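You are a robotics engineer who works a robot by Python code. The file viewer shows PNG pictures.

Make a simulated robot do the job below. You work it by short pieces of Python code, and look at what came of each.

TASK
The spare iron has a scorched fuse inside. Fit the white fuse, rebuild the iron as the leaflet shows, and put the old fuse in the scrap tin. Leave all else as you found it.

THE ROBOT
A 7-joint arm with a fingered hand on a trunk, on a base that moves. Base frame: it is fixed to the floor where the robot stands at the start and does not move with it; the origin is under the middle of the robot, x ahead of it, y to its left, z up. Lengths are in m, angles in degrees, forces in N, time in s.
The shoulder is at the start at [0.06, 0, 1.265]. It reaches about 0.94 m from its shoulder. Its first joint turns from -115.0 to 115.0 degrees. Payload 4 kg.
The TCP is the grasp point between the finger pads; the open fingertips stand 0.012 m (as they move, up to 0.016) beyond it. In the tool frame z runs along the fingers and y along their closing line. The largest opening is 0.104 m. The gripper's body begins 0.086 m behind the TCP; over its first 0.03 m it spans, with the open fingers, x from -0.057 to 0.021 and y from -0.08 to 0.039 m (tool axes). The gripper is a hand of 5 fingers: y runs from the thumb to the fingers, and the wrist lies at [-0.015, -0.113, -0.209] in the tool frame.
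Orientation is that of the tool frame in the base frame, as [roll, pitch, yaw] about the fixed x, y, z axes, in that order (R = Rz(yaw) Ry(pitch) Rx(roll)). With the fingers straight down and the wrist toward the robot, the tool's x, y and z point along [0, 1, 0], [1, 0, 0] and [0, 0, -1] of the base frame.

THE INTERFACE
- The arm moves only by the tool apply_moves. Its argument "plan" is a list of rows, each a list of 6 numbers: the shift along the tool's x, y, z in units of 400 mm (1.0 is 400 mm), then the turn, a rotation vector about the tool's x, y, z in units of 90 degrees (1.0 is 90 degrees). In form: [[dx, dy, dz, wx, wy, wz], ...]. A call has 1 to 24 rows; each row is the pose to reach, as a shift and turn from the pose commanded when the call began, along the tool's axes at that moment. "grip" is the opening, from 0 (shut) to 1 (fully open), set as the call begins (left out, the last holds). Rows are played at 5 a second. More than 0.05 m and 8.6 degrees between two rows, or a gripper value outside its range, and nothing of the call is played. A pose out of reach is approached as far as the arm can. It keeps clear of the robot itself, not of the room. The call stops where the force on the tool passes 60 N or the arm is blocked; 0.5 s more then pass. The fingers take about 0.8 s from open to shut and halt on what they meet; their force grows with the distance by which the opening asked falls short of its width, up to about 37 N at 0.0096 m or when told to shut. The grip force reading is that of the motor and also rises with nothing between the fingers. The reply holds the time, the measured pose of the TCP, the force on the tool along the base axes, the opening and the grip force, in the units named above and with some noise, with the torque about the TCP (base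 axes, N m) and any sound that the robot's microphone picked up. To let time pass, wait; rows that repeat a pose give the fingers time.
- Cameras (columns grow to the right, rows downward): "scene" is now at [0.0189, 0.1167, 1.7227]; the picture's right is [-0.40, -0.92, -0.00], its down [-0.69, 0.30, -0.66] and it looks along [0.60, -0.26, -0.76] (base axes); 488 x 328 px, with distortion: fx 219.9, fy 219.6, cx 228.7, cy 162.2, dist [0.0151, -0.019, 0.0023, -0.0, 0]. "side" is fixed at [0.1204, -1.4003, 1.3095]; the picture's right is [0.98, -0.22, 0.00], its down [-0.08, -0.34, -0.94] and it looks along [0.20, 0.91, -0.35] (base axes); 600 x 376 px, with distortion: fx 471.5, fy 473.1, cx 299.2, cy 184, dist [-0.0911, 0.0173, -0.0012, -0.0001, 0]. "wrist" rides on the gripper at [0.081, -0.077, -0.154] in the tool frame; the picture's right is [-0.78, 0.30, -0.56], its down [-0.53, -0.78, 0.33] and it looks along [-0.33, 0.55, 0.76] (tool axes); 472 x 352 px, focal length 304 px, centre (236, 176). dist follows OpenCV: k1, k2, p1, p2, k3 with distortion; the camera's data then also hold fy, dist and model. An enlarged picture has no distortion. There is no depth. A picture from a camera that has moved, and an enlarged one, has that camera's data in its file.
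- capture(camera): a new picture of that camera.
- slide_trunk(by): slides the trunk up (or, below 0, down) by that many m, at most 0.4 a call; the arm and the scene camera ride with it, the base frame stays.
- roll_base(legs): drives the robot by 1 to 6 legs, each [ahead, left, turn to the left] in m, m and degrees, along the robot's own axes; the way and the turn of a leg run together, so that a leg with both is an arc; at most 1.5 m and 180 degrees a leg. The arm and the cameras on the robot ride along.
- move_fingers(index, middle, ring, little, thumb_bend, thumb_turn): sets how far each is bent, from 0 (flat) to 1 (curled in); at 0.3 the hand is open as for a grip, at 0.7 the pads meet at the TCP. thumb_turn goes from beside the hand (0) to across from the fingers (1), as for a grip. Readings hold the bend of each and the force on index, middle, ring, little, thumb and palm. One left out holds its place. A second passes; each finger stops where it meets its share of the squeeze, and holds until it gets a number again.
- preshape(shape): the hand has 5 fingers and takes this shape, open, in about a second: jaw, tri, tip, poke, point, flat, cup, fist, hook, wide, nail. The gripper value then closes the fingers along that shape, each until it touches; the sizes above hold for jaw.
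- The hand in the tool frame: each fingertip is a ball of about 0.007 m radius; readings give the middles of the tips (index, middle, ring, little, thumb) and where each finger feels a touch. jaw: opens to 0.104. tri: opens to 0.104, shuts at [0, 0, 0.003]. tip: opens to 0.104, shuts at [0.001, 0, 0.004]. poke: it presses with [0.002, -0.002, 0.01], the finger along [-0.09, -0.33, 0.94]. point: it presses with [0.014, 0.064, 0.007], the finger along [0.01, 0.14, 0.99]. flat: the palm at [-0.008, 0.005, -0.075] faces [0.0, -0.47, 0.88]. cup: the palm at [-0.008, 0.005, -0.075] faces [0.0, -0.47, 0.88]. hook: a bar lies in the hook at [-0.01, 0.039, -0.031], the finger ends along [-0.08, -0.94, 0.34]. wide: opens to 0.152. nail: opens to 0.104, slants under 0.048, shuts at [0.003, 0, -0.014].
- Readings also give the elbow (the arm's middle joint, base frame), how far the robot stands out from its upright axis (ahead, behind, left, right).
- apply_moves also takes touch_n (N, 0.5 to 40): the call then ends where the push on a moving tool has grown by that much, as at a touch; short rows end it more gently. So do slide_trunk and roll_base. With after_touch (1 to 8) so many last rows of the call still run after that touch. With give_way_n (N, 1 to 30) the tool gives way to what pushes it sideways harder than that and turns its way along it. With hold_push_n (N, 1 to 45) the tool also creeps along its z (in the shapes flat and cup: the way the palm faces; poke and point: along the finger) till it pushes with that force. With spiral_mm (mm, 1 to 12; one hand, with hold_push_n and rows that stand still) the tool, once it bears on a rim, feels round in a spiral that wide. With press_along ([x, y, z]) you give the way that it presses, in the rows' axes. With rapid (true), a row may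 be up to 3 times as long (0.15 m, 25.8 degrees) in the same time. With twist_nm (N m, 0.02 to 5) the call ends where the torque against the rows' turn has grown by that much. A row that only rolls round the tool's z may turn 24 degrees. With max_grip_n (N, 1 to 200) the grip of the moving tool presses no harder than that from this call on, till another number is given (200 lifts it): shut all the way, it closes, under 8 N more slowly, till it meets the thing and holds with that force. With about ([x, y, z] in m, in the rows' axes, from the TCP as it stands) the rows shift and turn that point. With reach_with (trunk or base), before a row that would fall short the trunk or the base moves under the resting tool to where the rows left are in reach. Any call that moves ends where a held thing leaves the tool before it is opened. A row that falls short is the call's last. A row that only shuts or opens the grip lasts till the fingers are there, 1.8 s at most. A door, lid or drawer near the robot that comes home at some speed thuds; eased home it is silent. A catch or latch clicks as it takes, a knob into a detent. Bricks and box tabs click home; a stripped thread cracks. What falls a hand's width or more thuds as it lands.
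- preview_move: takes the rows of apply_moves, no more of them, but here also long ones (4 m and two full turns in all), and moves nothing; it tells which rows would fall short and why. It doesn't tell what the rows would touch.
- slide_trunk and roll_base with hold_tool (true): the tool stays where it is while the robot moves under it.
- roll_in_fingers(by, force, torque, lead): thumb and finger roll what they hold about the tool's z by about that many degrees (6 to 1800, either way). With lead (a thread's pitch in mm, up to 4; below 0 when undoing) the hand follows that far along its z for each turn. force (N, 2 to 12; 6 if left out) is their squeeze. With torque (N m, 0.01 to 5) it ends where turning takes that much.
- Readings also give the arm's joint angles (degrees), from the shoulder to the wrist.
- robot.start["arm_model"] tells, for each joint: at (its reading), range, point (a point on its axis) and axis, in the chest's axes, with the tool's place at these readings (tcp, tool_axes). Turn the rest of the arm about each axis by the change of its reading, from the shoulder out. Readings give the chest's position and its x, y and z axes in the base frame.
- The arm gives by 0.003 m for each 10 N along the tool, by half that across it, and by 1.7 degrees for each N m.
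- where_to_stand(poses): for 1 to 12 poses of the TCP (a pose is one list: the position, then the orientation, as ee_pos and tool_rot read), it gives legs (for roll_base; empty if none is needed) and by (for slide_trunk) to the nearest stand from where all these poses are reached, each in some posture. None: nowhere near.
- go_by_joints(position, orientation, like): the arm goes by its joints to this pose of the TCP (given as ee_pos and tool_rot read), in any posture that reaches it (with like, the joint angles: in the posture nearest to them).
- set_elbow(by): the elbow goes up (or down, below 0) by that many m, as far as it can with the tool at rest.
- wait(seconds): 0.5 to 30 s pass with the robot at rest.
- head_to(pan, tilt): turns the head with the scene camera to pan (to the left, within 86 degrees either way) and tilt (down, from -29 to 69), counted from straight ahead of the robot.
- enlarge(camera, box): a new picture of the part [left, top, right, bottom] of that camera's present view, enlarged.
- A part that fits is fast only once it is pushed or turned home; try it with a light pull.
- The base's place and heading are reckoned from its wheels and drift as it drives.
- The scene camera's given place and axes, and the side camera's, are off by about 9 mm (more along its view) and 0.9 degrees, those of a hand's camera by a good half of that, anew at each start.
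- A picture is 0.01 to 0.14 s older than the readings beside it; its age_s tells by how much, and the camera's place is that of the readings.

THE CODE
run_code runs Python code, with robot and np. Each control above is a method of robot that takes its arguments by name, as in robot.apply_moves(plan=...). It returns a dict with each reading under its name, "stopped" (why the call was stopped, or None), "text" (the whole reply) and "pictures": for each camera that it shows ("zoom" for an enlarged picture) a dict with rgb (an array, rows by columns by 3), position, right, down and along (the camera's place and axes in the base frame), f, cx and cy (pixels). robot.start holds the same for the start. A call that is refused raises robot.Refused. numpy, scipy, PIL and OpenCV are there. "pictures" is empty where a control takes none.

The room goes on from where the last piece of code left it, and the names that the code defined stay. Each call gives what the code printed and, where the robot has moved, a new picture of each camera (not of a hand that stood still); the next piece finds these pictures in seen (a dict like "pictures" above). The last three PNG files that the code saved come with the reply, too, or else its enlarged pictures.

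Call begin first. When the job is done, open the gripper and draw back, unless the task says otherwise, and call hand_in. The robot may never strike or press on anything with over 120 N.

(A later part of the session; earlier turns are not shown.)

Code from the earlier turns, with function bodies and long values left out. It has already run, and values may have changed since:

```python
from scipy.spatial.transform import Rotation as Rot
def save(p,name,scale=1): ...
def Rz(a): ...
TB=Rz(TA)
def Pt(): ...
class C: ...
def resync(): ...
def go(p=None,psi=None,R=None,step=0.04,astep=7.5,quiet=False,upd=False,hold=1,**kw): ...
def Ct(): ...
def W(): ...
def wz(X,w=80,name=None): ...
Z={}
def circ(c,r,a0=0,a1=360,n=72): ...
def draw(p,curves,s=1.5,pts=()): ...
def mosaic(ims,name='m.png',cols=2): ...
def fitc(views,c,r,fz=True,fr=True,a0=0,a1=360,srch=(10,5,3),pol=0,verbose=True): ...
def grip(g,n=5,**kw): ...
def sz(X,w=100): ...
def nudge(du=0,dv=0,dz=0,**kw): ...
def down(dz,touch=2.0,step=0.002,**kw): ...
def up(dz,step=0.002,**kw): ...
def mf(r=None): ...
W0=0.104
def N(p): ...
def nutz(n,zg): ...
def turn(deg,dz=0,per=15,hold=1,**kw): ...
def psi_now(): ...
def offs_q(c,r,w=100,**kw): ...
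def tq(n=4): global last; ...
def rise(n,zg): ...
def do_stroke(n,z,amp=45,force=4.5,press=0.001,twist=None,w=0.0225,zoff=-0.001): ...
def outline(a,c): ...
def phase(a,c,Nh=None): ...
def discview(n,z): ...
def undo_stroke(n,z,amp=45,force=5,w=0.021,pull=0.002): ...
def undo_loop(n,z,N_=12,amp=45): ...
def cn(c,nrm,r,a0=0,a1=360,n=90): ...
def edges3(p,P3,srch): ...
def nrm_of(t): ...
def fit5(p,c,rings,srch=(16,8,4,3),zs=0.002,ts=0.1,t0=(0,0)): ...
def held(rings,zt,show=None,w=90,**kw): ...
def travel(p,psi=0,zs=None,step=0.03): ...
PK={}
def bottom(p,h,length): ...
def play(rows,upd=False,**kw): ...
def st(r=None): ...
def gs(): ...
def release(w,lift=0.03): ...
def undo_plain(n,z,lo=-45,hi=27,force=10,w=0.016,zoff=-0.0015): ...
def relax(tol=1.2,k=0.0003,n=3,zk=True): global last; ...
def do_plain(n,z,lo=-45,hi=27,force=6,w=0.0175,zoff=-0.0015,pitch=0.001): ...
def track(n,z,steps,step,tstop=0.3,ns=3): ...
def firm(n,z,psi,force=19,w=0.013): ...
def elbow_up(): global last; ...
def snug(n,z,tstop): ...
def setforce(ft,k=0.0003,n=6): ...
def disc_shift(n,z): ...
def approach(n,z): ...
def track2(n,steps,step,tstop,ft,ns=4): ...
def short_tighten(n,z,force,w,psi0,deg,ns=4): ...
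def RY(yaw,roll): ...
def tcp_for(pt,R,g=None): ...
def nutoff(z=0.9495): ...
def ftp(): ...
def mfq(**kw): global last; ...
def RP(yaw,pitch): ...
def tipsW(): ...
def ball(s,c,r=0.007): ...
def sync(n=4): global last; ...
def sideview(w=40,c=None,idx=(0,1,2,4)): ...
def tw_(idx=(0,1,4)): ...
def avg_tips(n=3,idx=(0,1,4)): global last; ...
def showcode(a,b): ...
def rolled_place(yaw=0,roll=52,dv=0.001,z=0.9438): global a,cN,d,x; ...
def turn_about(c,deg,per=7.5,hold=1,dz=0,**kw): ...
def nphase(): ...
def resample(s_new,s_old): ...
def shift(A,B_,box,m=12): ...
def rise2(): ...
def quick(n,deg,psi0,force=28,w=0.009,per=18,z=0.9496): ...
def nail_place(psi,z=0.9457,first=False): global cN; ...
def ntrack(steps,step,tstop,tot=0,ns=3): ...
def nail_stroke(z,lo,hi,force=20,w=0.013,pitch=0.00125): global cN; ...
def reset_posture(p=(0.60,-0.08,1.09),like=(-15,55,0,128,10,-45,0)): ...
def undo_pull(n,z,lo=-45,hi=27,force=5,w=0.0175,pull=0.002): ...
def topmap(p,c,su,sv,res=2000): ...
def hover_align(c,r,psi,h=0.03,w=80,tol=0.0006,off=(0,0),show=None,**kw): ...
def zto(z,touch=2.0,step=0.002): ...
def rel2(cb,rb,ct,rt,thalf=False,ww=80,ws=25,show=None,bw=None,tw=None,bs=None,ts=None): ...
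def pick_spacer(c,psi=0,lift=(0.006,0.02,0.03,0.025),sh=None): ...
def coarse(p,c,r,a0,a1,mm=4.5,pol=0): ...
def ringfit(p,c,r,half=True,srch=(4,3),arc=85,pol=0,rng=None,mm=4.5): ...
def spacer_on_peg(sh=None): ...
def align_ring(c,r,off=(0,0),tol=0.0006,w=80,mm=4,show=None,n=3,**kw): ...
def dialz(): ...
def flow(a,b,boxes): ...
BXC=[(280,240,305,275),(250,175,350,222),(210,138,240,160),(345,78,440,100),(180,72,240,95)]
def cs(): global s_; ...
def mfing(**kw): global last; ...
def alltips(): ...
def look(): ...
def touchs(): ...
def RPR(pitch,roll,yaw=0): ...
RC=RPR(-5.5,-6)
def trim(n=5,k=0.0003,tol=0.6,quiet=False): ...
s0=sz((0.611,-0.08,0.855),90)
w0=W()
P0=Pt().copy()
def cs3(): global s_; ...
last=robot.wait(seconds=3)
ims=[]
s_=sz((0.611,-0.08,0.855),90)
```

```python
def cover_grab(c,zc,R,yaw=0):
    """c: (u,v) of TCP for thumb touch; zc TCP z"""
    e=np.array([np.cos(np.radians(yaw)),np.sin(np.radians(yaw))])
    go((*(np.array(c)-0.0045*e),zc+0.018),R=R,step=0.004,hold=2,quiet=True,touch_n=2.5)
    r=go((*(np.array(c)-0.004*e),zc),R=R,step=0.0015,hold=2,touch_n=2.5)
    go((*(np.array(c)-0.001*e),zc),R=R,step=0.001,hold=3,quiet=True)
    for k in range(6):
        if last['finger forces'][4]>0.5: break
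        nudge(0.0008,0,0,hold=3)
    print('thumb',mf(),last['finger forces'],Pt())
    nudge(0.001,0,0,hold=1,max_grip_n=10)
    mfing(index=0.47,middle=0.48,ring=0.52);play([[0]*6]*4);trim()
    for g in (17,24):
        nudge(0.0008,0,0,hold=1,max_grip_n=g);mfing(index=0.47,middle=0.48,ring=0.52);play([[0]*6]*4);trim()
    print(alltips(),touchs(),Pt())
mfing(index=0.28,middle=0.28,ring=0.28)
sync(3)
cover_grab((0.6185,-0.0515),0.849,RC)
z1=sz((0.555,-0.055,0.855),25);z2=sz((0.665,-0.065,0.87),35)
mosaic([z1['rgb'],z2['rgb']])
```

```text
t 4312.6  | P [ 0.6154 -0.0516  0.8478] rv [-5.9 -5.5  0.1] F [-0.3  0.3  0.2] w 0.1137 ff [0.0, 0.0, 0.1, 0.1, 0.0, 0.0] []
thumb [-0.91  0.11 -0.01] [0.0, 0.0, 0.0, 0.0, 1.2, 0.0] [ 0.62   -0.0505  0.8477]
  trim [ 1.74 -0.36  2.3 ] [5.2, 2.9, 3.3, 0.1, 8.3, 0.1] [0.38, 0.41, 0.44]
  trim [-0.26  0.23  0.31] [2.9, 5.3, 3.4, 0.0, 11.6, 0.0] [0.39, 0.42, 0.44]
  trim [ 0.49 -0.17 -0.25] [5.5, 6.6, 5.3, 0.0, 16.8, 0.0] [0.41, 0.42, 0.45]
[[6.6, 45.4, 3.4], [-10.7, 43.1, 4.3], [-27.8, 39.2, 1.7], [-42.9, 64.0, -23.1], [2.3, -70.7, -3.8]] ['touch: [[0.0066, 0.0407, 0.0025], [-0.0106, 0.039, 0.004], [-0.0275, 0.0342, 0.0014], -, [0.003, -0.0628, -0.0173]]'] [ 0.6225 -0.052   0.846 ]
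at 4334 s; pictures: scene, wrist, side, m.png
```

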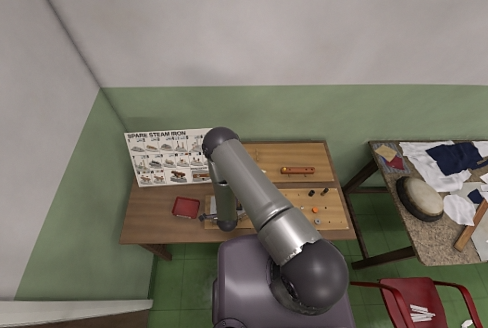

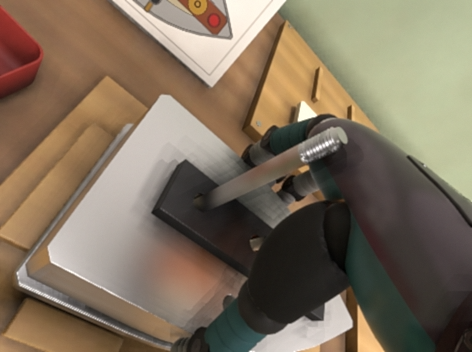

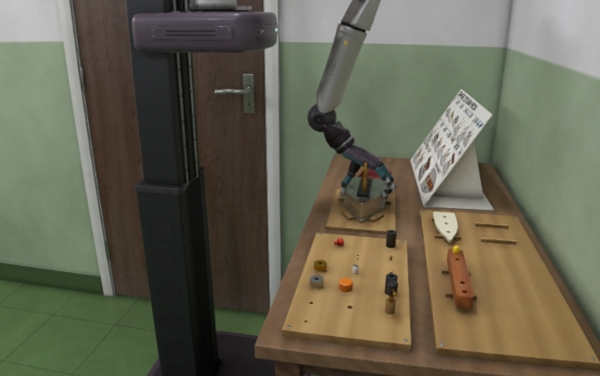

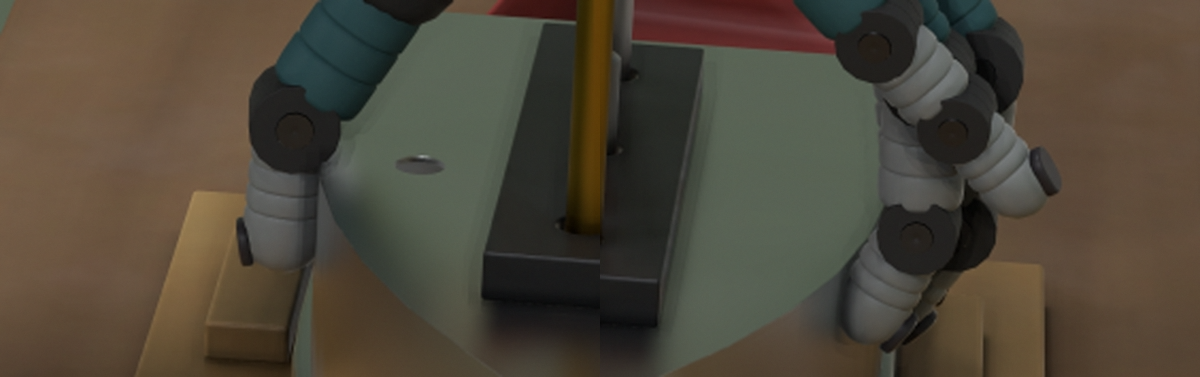

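```python
s0=sz((0.611,-0.08,0.855),90);w0=W();P0=Pt().copy();PK['cover_home2']=P0
def yawby(d,hold=3):
    R=TB@Rz(np.radians(d))@TB.T@C.R
    c=Ct();piv=c+[-0.012,-0.008,0];p=piv+Rz(np.radians(d))@(c-piv)
    return go(p,R=R,quiet=True,hold=hold)
r=up(0.005,step=0.001);print((Pt()-P0).round(4),mf(),last['finger forces'],cs3(),tq(6))
yawby(1.0);trim(n=3,k=0.0003);print(cs3(),tq(6))
for k in range(4):
    r=up(0.003,step=0.001);print((Pt()-P0).round(4),mf(),last['finger forces'],cs3())
    if r['stopped'] or mf()[2]<-5: break
print(touchs())
mosaic([s0['rgb'],s_['rgb'],w0['rgb'],W()['rgb']])
```

```text
[-0.0004 -0.0014  0.0049] [-0.34 -0.09 -3.52] [5.3, 6.4, 5.1, 0.1, 17.1, 0.0] [(0.82, -11.32), (0.41, -9.65), (1.13, -6.36)] [ 0.009 -0.034  0.16 ]
  trim [ 0.32 -0.25 -2.91] [5.5, 6.3, 4.7, 0.1, 15.9, 0.0] [0.41, 0.42, 0.45]
[(0.6, -11.54), (0.66, -10.65), (1.18, -8.94)] [ 0.005 -0.023  0.027]
[-0.0008 -0.0012  0.0085] [-0.52 -0.39 -3.13] [5.3, 6.3, 4.6, 0.1, 16.4, 0.0] [(1.34, -21.11), (1.0, -18.82), (1.1, -14.34)]
[ 0.0011 -0.0028  0.0113] [-2.09 -1.38 -3.74] [5.0, 6.2, 4.6, 0.1, 17.8, 0.0] [(3.14, -26.36), (2.11, -24.25), (1.58, -19.97)]
[ 0.001  -0.001   0.0146] [-0.42 -0.08 -2.82] [5.3, 6.4, 4.6, 0.1, 16.3, 0.0] [(1.79, -35.62), (1.76, -32.95), (1.77, -28.08)]
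[ 0.0004 -0.0008  0.0173] [-1.33  0.15 -2.76] [5.1, 6.2, 4.6, 0.0, 16.7, 0.0] [(2.87, -45.14), (2.05, -41.27), (1.75, -34.32)]
['touch: [[0.0074, 0.0411, 0.0028], [-0.0109, 0.0377, 0.0038], [-0.0272, 0.0338, 0.001], -, [0.0039, -0.0627, -0.0183]]']
at 4348 s; pictures: scene, wrist, side, m.png
```

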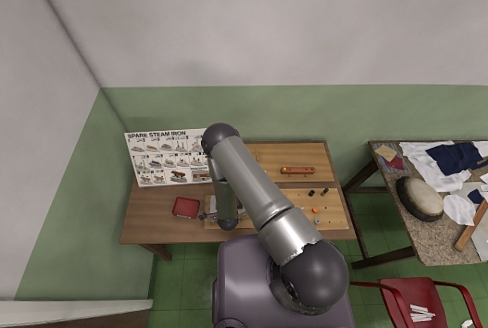

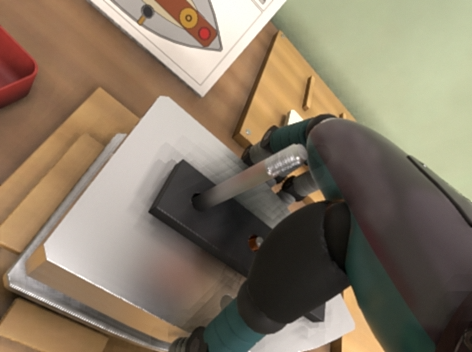

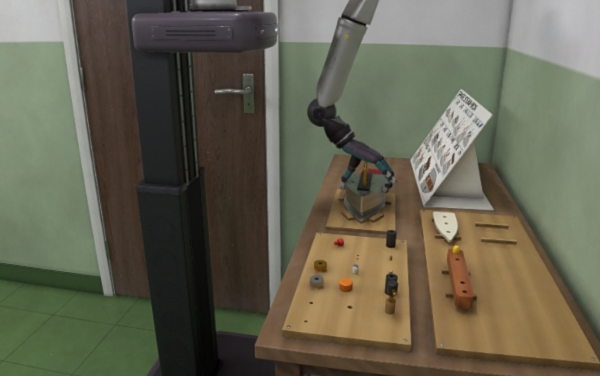

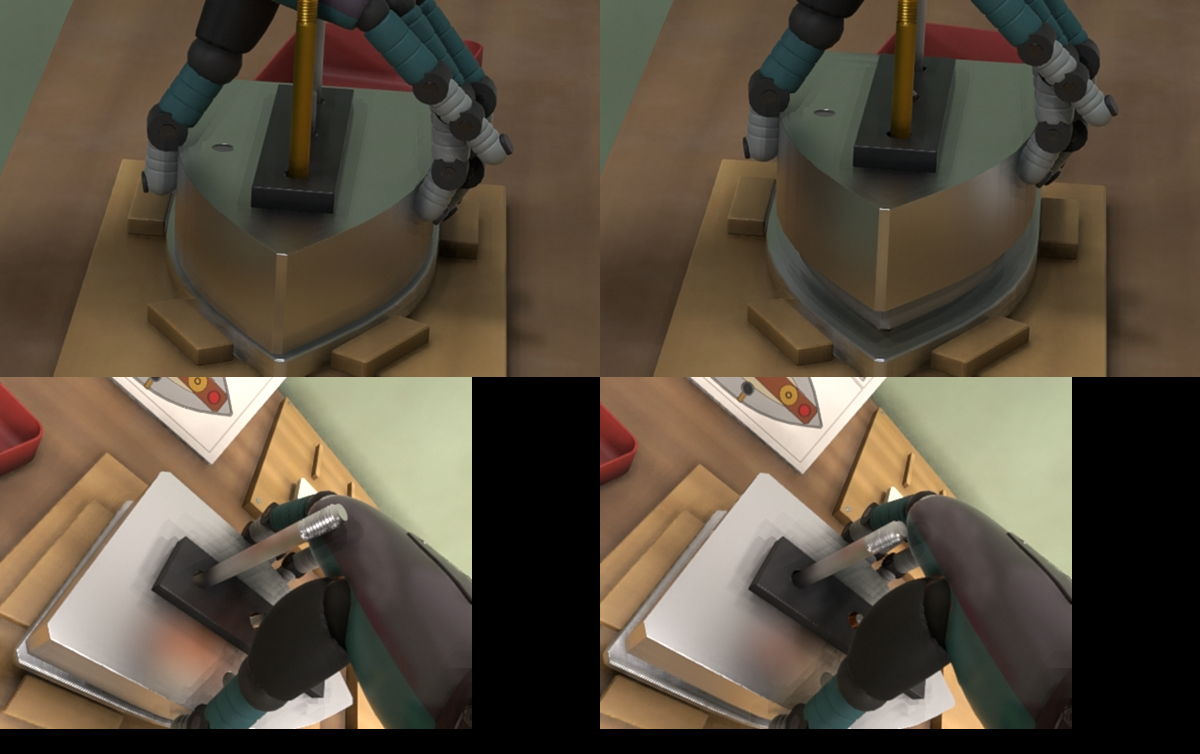

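```python
def wtrack(ref):
    p=W();return [tuple(float(x) for x in shift(ref['rgb'],p['rgb'],b,m=14)[:2]) for b in ((150,158,200,222),(150,92,182,118))]
def rollby(d,hold=3):
    R=TB@Rot.from_rotvec([d,0,0],degrees=True).as_matrix()@TB.T@C.R
    c=Ct();piv=c+[0,-0.008,0.02];p=piv+Rot.from_rotvec([d,0,0],degrees=True).as_matrix()@(c-piv)
    return go(p,R=R,quiet=True,hold=hold)
print(wtrack(w0))
rollby(2.0)   # +roll about u lowers the -v (nose) end
trim(n=2,k=0.0003);print(cs3(),wtrack(w0))
for k in range(5):
    r=up(0.005,step=0.001);print((Pt()-P0).round(4),mf(),last['finger forces'],wtrack(w0))
    if r['stopped'] or mf()[2]<-5: break
    trim(n=1,k=0.0003,tol=1.2,quiet=True)
print(touchs())
s_=sz((0.611,-0.08,0.875),100)
mosaic([s_['rgb'],W()['rgb']])
```

```text
[(-2.6, -0.12), (-1.59, 1.18)]
  trim [-0.38  0.09 -3.24] [5.2, 6.4, 4.6, 0.0, 16.1, 0.0] [0.41, 0.43, 0.46]
[(2.49, -36.06), (1.91, -36.11), (2.25, -36.01)] [(-2.34, -0.47), (-1.27, 0.78)]
[ 0.0002 -0.0001  0.0218] [-0.68 -1.63 -3.22] [5.4, 6.6, 4.9, 0.1, 16.7, 0.0] [(-1.6, -0.0), (-0.69, 1.01)]
[ 0.0004 -0.0008  0.0276] [ 0.   -0.21 -3.21] [5.2, 6.4, 4.7, 0.0, 16.0, 0.1] [(-2.17, -0.37), (-1.15, 0.84)]
[-0.0006 -0.001   0.0327] [ 0.39 -0.69 -3.11] [5.2, 6.5, 4.7, 0.0, 15.6, 0.0] [(-2.03, -0.46), (-1.02, 0.68)]
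[ 0.0002 -0.0004  0.0381] [-0.01 -1.7  -3.58] [5.3, 6.6, 4.8, 0.0, 16.0, 0.0] [(-1.59, -0.29), (-1.08, 1.34)]
[ 0.0007 -0.0011  0.0424] [-0.08 -0.43 -2.91] [5.1, 6.4, 4.6, 0.0, 15.6, 0.0] [(-2.54, -0.4), (-2.42, 2.11)]
['touch: [[0.0076, 0.0408, 0.0015], [-0.011, 0.0382, 0.0044], [-0.0269, 0.0338, 0.0017], -, [0.0045, -0.0635, -0.0187]]']
at 4360 s; pictures: scene, wrist, side, m.png
```

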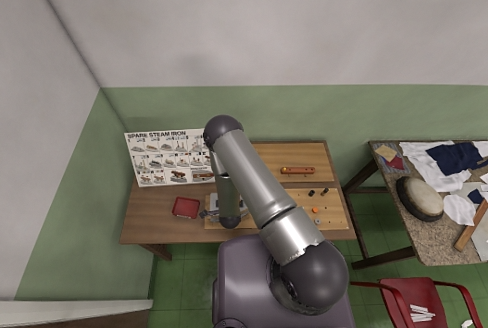

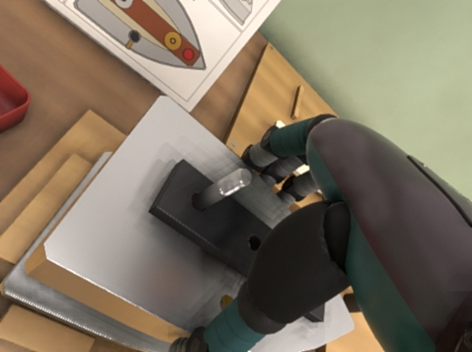

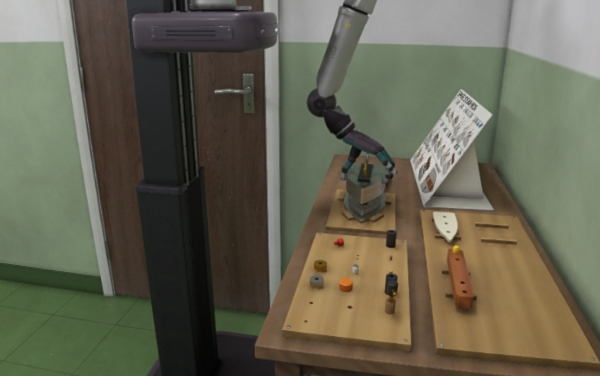

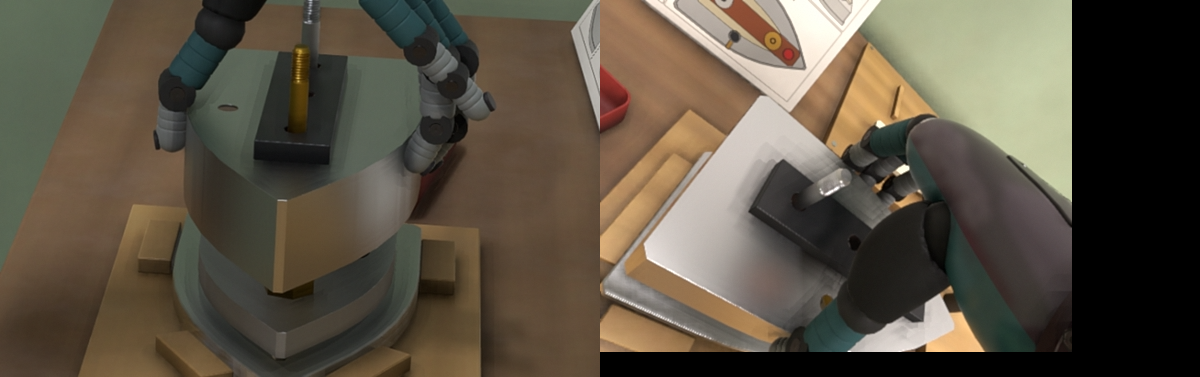

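```python
for k in range(4):
    r=up(0.0085,step=0.0012);print((Pt()-P0).round(4),mf(),last['finger forces'],wtrack(w0))
    if r['stopped'] or mf()[2]<-5: break
    trim(n=1,k=0.0003,tol=1.2,quiet=True)
else:
    Z['cover_tip_w']=wz((0.611,-0.04,0.947),200);Z['cover_tip_s']=sz((0.611,-0.08,0.935),80);PK['cover_tip']=(Ct().copy(),C.R.copy(),Pt().copy())
    for k in range(3):
        r=up(0.007,step=0.0012);print((Pt()-P0).round(4),mf(),last['finger forces'],wtrack(w0))
        if r['stopped'] or mf()[2]<-5: break
print(touchs())
s_=sz((0.611,-0.08,0.9),140)
mosaic([Z['cover_tip_s']['rgb'],Z['cover_tip_w']['rgb'],s_['rgb'],W()['rgb']])
```

```text
[ 0.     -0.0018  0.0506] [-0.72 -0.3  -3.15] [4.9, 6.2, 4.3, 0.0, 15.8, 0.0] [(-3.36, -0.19), (-5.17, 4.76)]
[-0.0004 -0.0024  0.0588] [ 2.41 -0.12 -3.48] [5.2, 6.5, 4.9, 0.1, 13.9, 0.0] [(-2.65, -0.49), (-9.12, 9.82)]
[ 0.0008 -0.0017  0.0679] [ 0.66 -0.22 -3.56] [4.5, 6.0, 4.0, 0.0, 14.3, 0.0] [(-4.21, -0.42), (-12.06, 14.33)]
[ 0.0003 -0.0016  0.0767] [-0.63 -0.91 -3.89] [4.8, 6.1, 4.3, 0.1, 15.8, 0.0] [(-4.96, 0.29), (-12.25, 14.48)]
[ 0.0008 -0.0016  0.084 ] [-0.46 -0.38 -2.95] [4.9, 6.0, 4.1, 0.0, 14.9, 0.1] [(-5.09, -0.12), (-13.16, 14.52)]
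[-0.0001 -0.002   0.0921] [-0.07 -0.03 -3.05] [4.8, 5.8, 4.0, 0.0, 14.5, 0.0] [(-5.05, -0.73), (-13.57, -7.51)]
[ 0.0004 -0.0021  0.0982] [-0.11  0.08 -2.5 ] [4.6, 5.8, 4.0, 0.0, 14.5, 0.1] [(-5.09, -0.75), (-13.84, -3.84)]
['touch: [[0.0072, 0.0403, 0.0031], [-0.011, 0.0373, 0.0043], [-0.0272, 0.0327, 0.0005], -, [0.0044, -0.0631, -0.0178]]']
at 4376 s; pictures: scene, wrist, side, m.png
```

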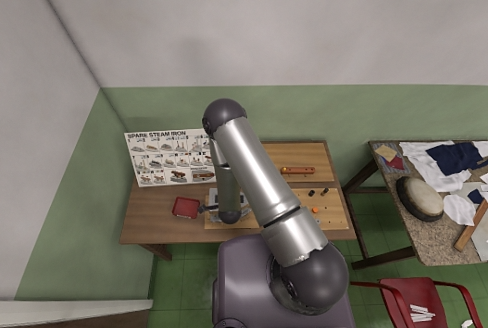

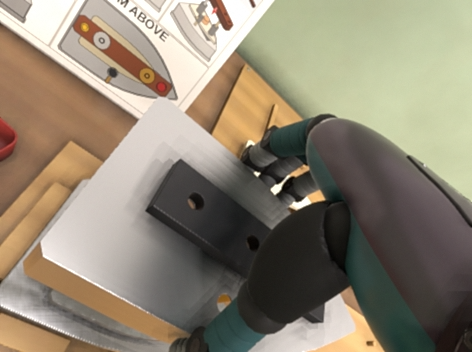

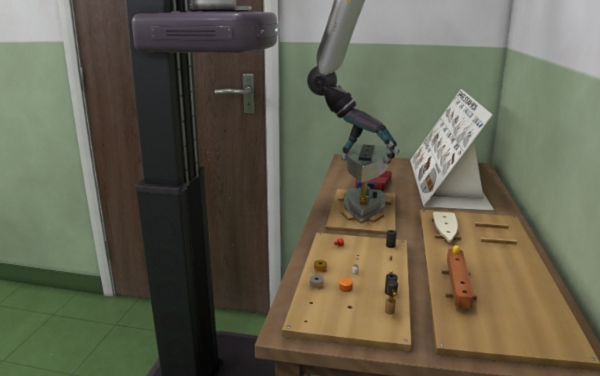

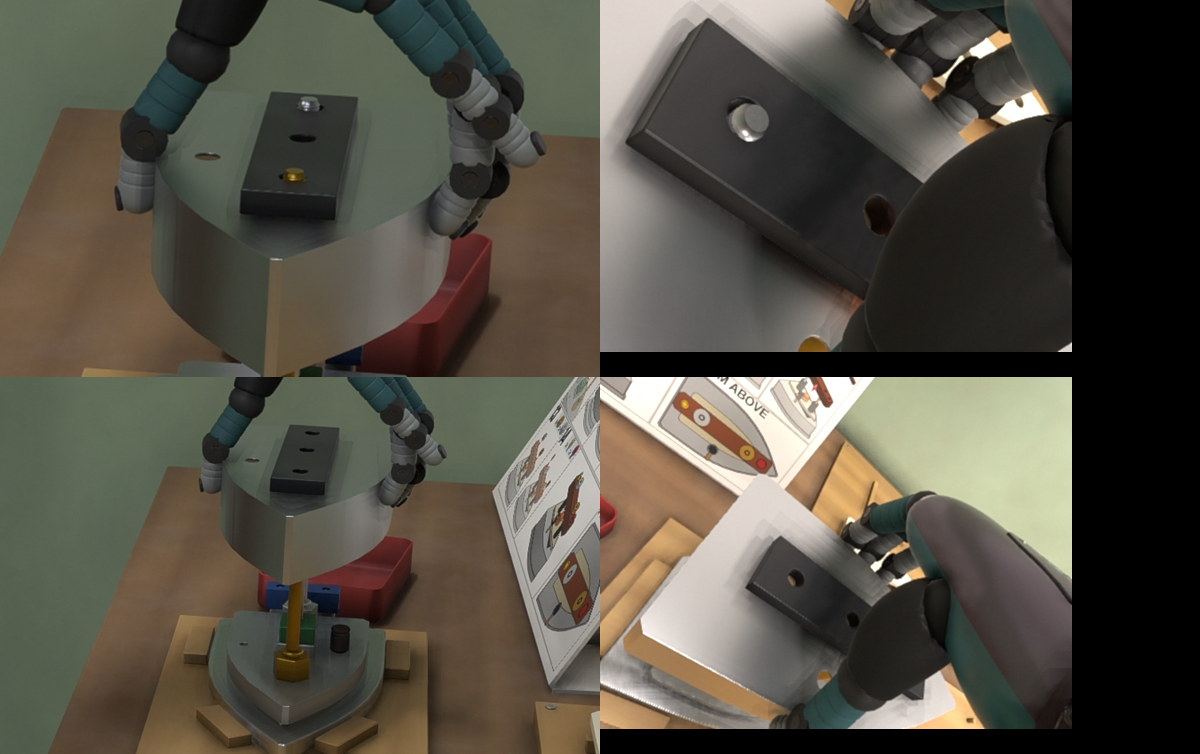

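```python
def wtr(ref=None):
    p=W();return tuple(float(x) for x in shift((ref or w0)['rgb'],p['rgb'],(156,165,196,212),m=14)[:2])
r=up(0.042,step=0.003,touch_n=3);print((Pt()-P0).round(4),mf(),last['finger forces'],wtr())
if not r['stopped']:
    RCc=C.R.copy();z=Ct()[2]
    r=go((0.66,-0.25,z),step=0.011,quiet=True);print(Pt(),last['finger forces'],wtr())
if not r['stopped']:
    r=go((0.935,-0.345,z-0.04),step=0.014,quiet=True);print(Pt(),last['finger forces'],wtr())
if not r['stopped']:
    r=go((0.935,-0.345,0.87),step=0.007,quiet=True,hold=2);print(Pt(),last['finger forces'],wtr())
s_=sz((0.925,-0.36,0.85),130)
mosaic([s_['rgb'],W()['rgb']])
```

```text
[-0.0003 -0.0008  0.1415] [ 0.3  -0.04 -2.54] [4.8, 5.9, 3.9, 0.1, 14.3, 0.0] (-5.61, 0.04)
[ 0.6615 -0.25    0.9867] [4.8, 5.9, 4.0, 0.0, 14.3, 0.0] (-5.79, -0.07)
[ 0.9359 -0.3434  0.948 ] [4.6, 5.9, 4.0, 0.0, 14.0, 0.0] (-6.09, -1.17)
[ 0.9366 -0.344   0.8678] [4.6, 5.9, 3.9, 0.1, 13.9, 0.0] (-6.38, -1.26)
at 4393 s; pictures: scene, wrist, side, m.png
```

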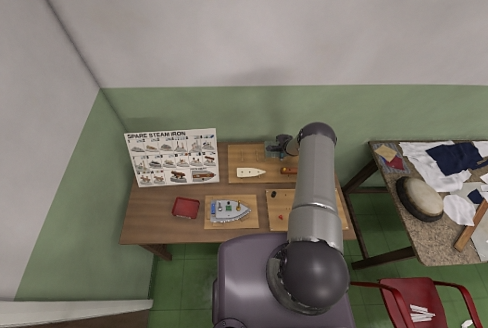

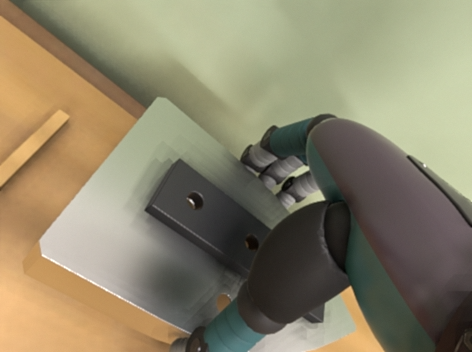

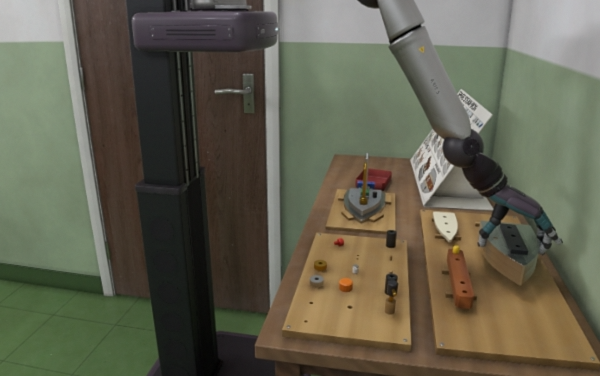

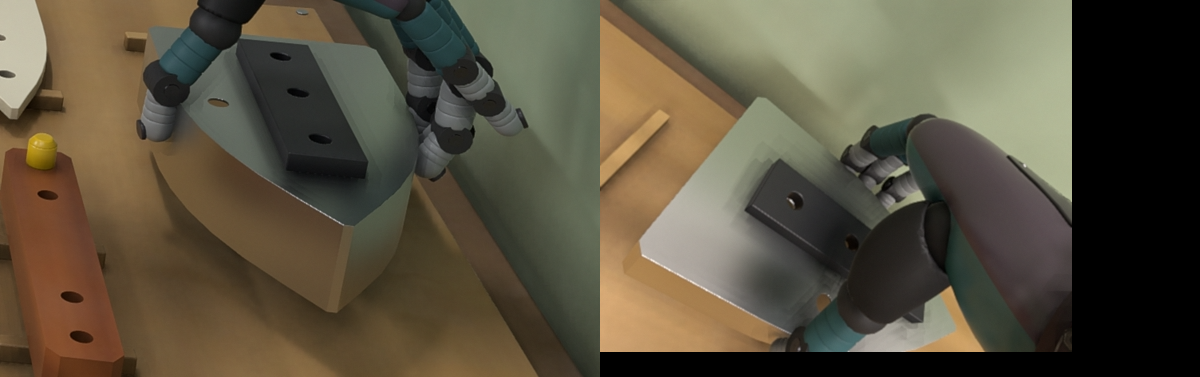

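```python
r=down(0.02,touch=2.0,step=0.0015)
for k in range(14):
    nudge(0,0,-0.0015,hold=3);print(Pt(),mf(),last['finger forces'],wtr())
    if mf()[2]>-0.3: break
s_=sz((0.925,-0.36,0.84),130)
mosaic([s_['rgb'],W()['rgb']])
```

```text
t 4396.2  | P [ 0.9365 -0.345   0.8487] rv [-4.  -5.8  1.3] F [-0.3 -0.  -2.3] w 0.0999 ff [4.5, 5.9, 4.0, 0.0, 14.1, 0.1] []
[ 0.9367 -0.344   0.8467] [ 0.04 -0.34 -2.52] [4.7, 5.9, 3.8, 0.0, 14.0, 0.0] (-6.45, -1.34)
[ 0.9367 -0.3454  0.8464] [ 0.08 -0.   -2.52] [4.6, 6.0, 3.9, 0.1, 14.0, 0.0] (-6.47, -1.33)
[ 0.9367 -0.3435  0.8445] [-0.3  -0.06 -2.82] [4.6, 5.9, 3.9, 0.0, 14.0, 0.0] (-6.43, -1.31)
[ 0.9364 -0.3438  0.841 ] [-0.26 -0.52 -2.55] [4.6, 5.9, 4.0, 0.1, 14.0, 0.0] (-5.69, -1.39)
[ 0.9367 -0.3438  0.8408] [-0.08  0.13 -0.87] [4.6, 5.8, 3.9, 0.1, 14.4, 0.0] (-5.72, -1.61)
[ 0.9366 -0.3439  0.8405] [-0.    1.16  0.79] [4.7, 5.9, 4.0, 0.1, 13.7, 0.0] (-5.34, -2.02)
at 4402 s; pictures: scene, wrist, side, m.png
```

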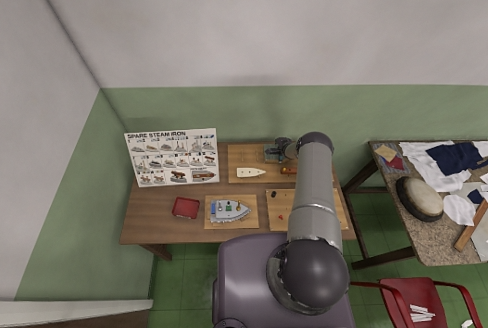

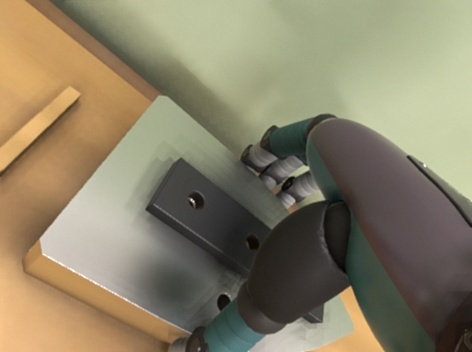

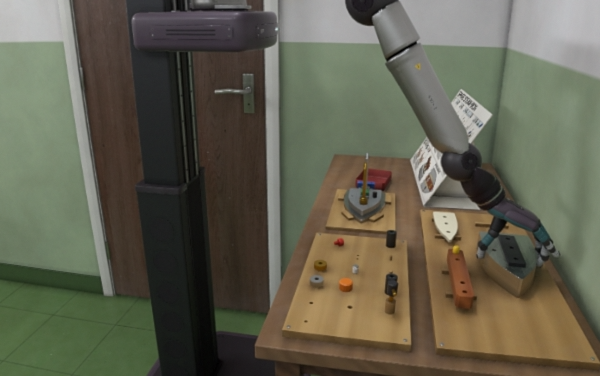

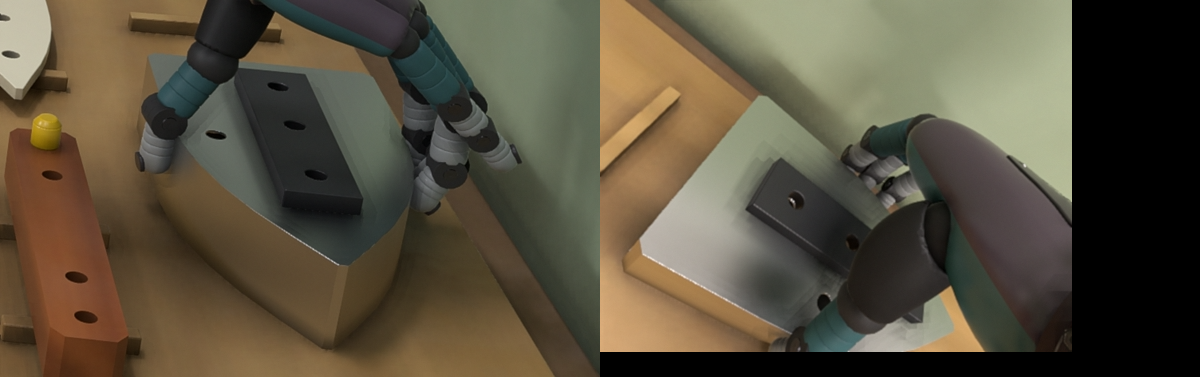

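```python
PK['cover_park']=(Pt().copy(),C.R.copy())
play([[0]*6]*2,max_grip_n=10)
mfing(index=0.30,middle=0.30,ring=0.30)
nudge(-0.007,0,0,step=0.002,hold=2);print(mf(),last['finger forces'])
up(0.03,step=0.004,touch_n=3);up(0.05,step=0.01)
Z['cover_park']=W();Z['cover_park_s']=sz((0.925,-0.36,0.84),130)
go((0.85,-0.33,1.0),0,step=0.02,upd=True,quiet=True)
last=robot.preshape(shape='tri');resync();grip(0.03/W0,n=3,max_grip_n=4)
travel((0.615,-0.075,1.0),0)
a=wz((0.611,-0.05,0.84),260);Z['inside0']=a
s_=sz((0.611,-0.06,0.85),70);Z['inside0_s']=s_
m=topmap(a,(0.611,-0.05,0.835),0.13,0.20,res=5000)
save(m,'a.png');mosaic([Z['cover_park_s']['rgb'],s_['rgb']])
```

```text
[0.8  0.27 0.9 ] [3.1, 0.0, 0.1, 0.1, 1.9, 0.0]
STOP stopped in row 6: the held thing left the tool; the commanded pose is now the measured one
at 4417 s; pictures: scene, wrist, side, a.png, m.png
```

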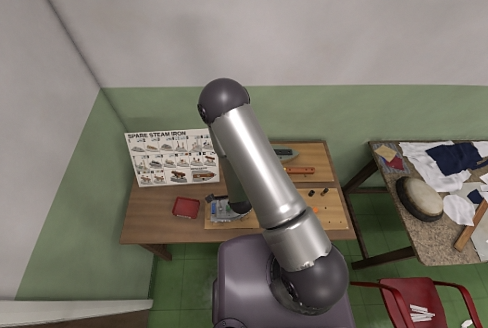

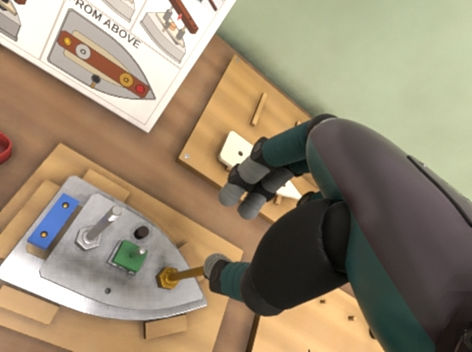

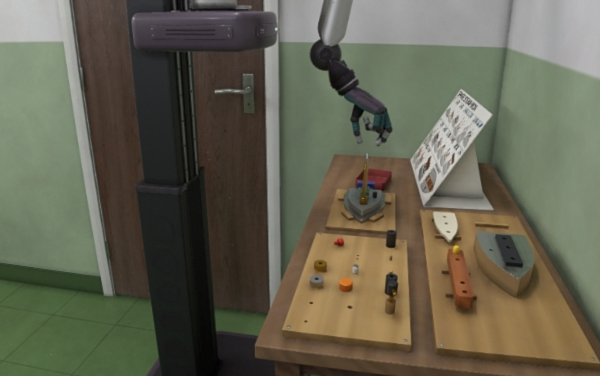

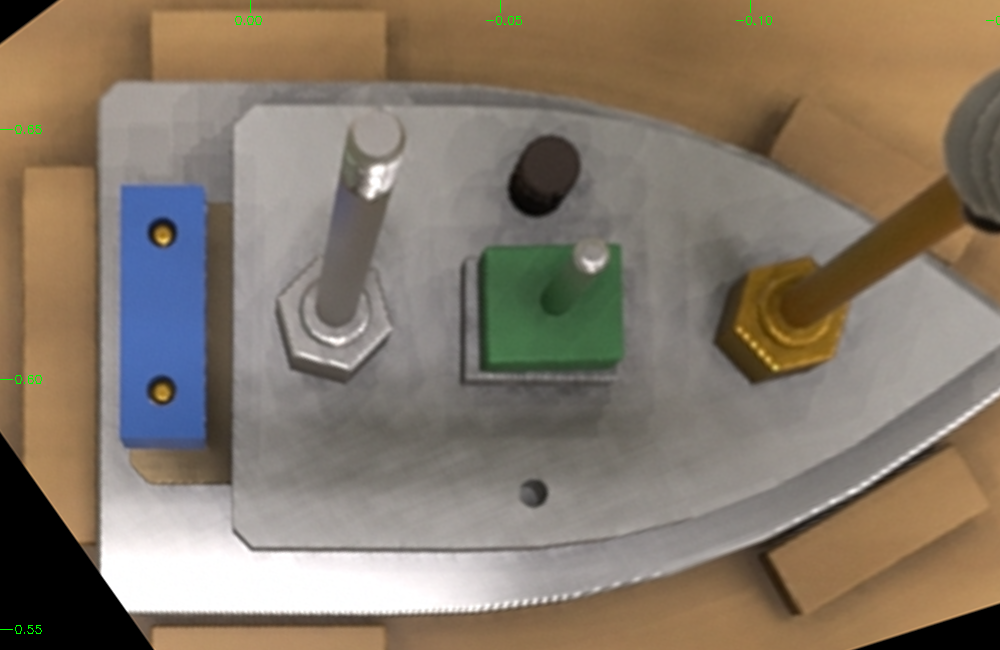

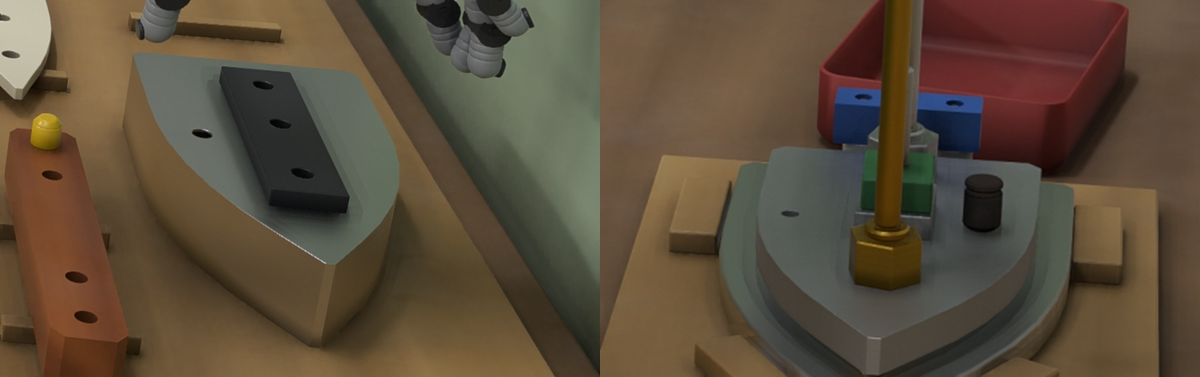

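```python
s1=sz((0.622,-0.058,0.845),22);s2=sz((0.611,-0.104,0.842),18)
a1=wz((0.625,-0.058,0.842),80);a2=wz((0.595,-0.045,0.838),90)
Z['in_s1']=s1;Z['in_a1']=a1
save(s1,'a.png',1.6);save(a1,'b.png',2);mosaic([s2['rgb'],a2['rgb']])
```

```text
at 4417 s; pictures: a.png, b.png, m.png
```

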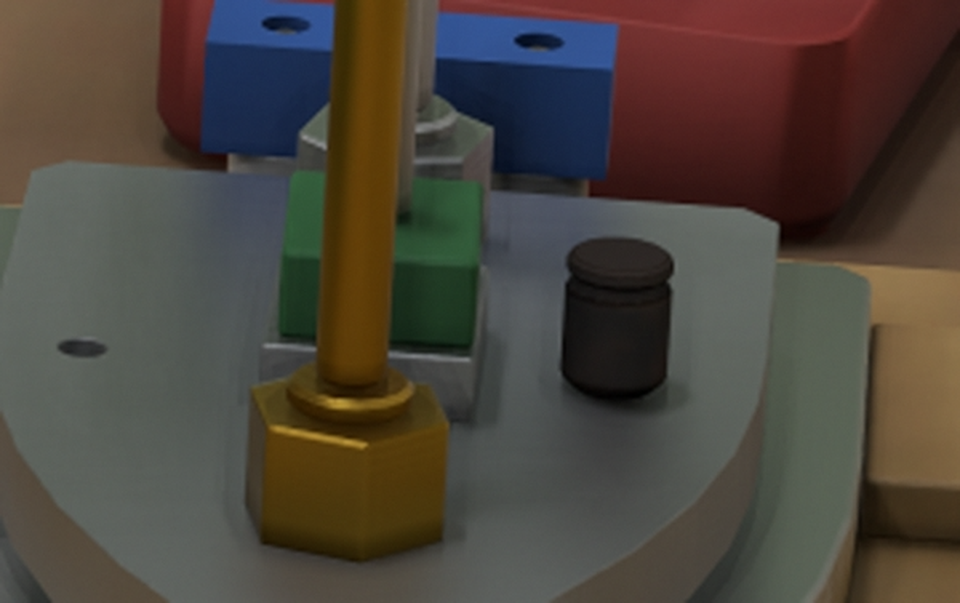

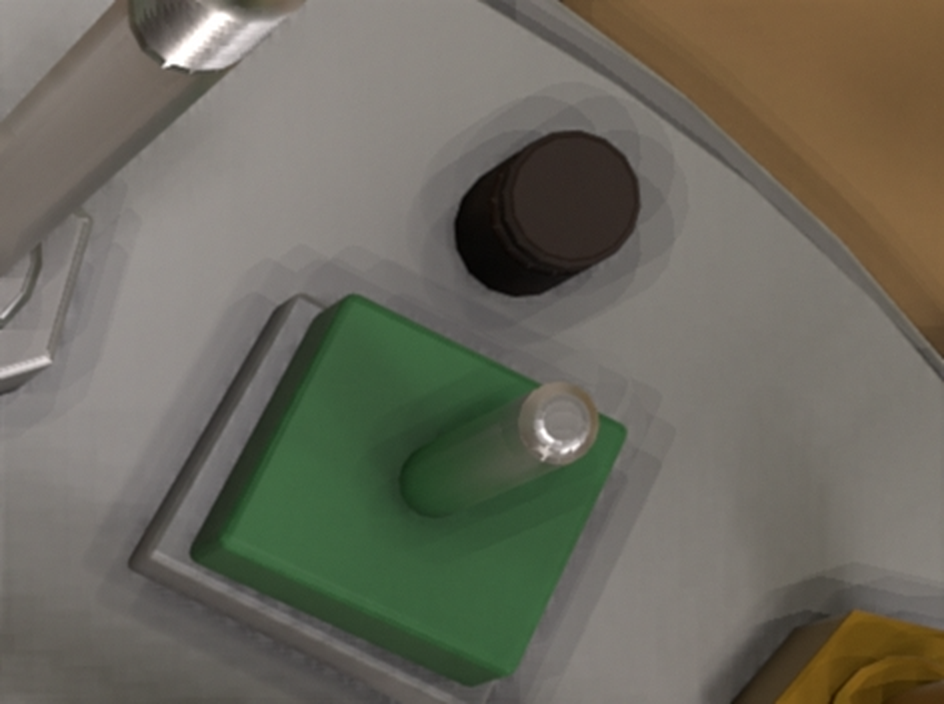

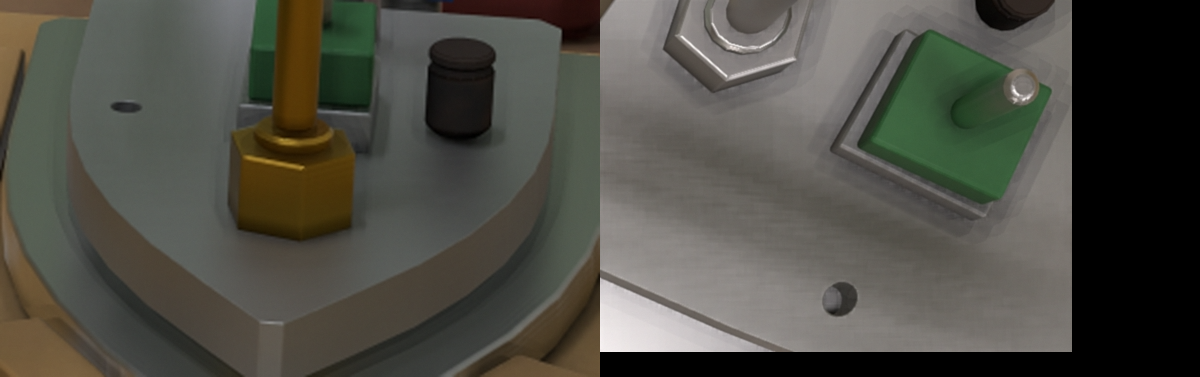

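```python
ah=wz((0.5775,-0.057,0.835),40);sh_=sz((0.5775,-0.057,0.835),16)
xh=fitc([ah],(0.5775,-0.0567,0.835),0.0028,fz=False,fr=True,srch=(12,6,3))
xhs,e,cu=ringfit(sh_,xh[:3],xh[3],half=False,mm=4);print('side',xhs)
af=wz((0.639,-0.057,0.85),50);sf=sz((0.639,-0.057,0.845),16)
xf=fitc([af],(0.639,-0.057,0.851),0.0062,fz=False,fr=True,srch=(14,6,3))
xfs,e,cu2=ringfit(sf,xf[:3],xf[3],half=False,mm=4);print('side',xfs)
at=wz((0.611,-0.0167,0.9475),40)
xt=fitc([at],(0.611,-0.0167,0.9475),0.003,fz=False,fr=True,srch=(14,6,3))
mosaic([draw(ah,[circ(xh[:3],xh[3])],1),draw(sh_,[cu],1),draw(af,[circ(xf[:3],xf[3])],1),draw(sf,[cu2],1),draw(at,[circ(xt[:3],xt[3])],1)],cols=3)
```

```text
fit [ 0.5772 -0.0571  0.835   0.0029] med res mm 0.036 72
side [ 0.5777 -0.0527  0.835 ]
fit [ 0.6376 -0.0573  0.851   0.0059] med res mm 0.048 70
side [ 0.638 -0.054  0.851]
fit [ 0.6103 -0.0164  0.9475  0.003 ] med res mm 0.013 64
at 4417 s; pictures: m.png
```

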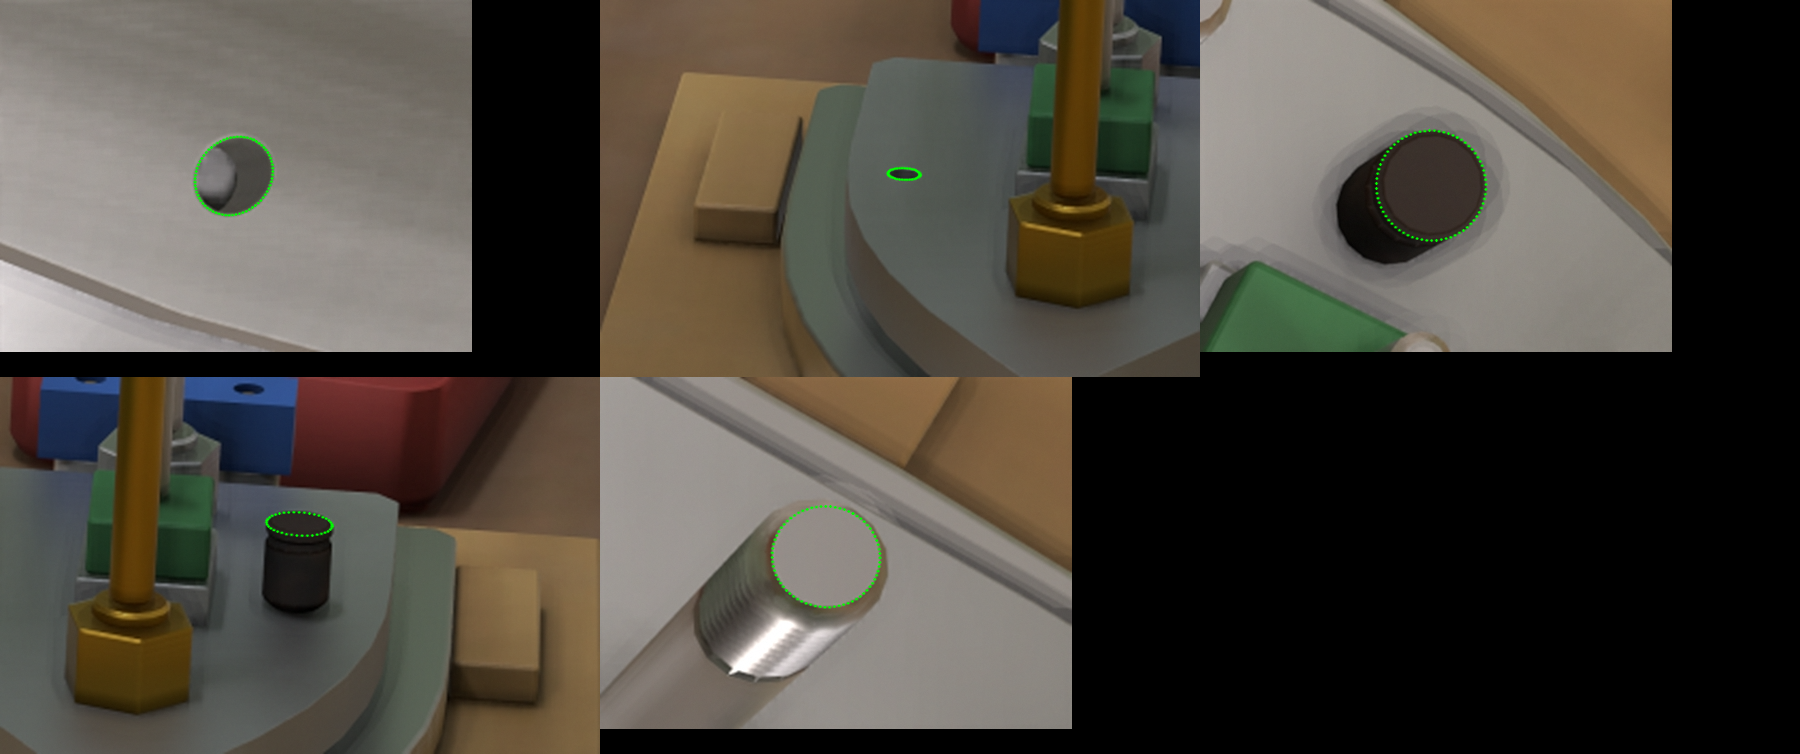

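```python
HOLEV=np.array([0.5770,-0.0567,0.8365]);cF=np.array([0.6374,-0.057,0.852])
last=robot.preshape(shape='tip');resync();grip(0.002/W0,n=5,max_grip_n=3);print(alltips())
go((0.6112,-0.0576,0.975),48,upd=True,step=0.015,astep=6)
sh=[]
csp=align_ring((0.6112,-0.0574,0.888),0.0019,w=45,mm=3,show=sh)
r=zto(0.93,step=0.003)
if not r['stopped']: r=zto(0.906,step=0.002)
sh.append(sz((0.611,-0.058,0.89),60)['rgb']);sh.append(wz((0.611,-0.058,0.888),90)['rgb'])
mosaic(sh)
```

```text
[[2.9, 1.3, 3.3], [-9.2, -4.3, -48.3], [-25.7, -6.7, -56.4], [-36.4, -7.3, -62.4], [-1.0, -9.8, 3.7]]
t 4428.2  | P [ 0.6086 -0.0579  0.9751] rv [-0.6  0.2 48.3] F [ 0.3  0.3 -0.9] w 0.0 ff [0.0, 0.0, 0.0, 0.0, 0.0, 0.1] []
align res mm [-0.38  0.05] target [ 0.6119 -0.0575  0.888 ]
t 4434.5  | P [ 0.6116 -0.0567  0.9297] rv [-0.6 -0.  48.2] F [-0.  -0.4  0.4] w 0.0 ff [0.0, 0.0, 0.1, 0.0, 0.0, 0.0] []
t 4437.9  | P [ 0.6116 -0.0565  0.9066] rv [-0.6 -0.  48.2] F [-0.1  0.5  0.1] w 0.0 ff [0.1, 0.0, 0.0, 0.0, 0.1, 0.0] []
at 4439 s; pictures: scene, wrist, side, m.png
```

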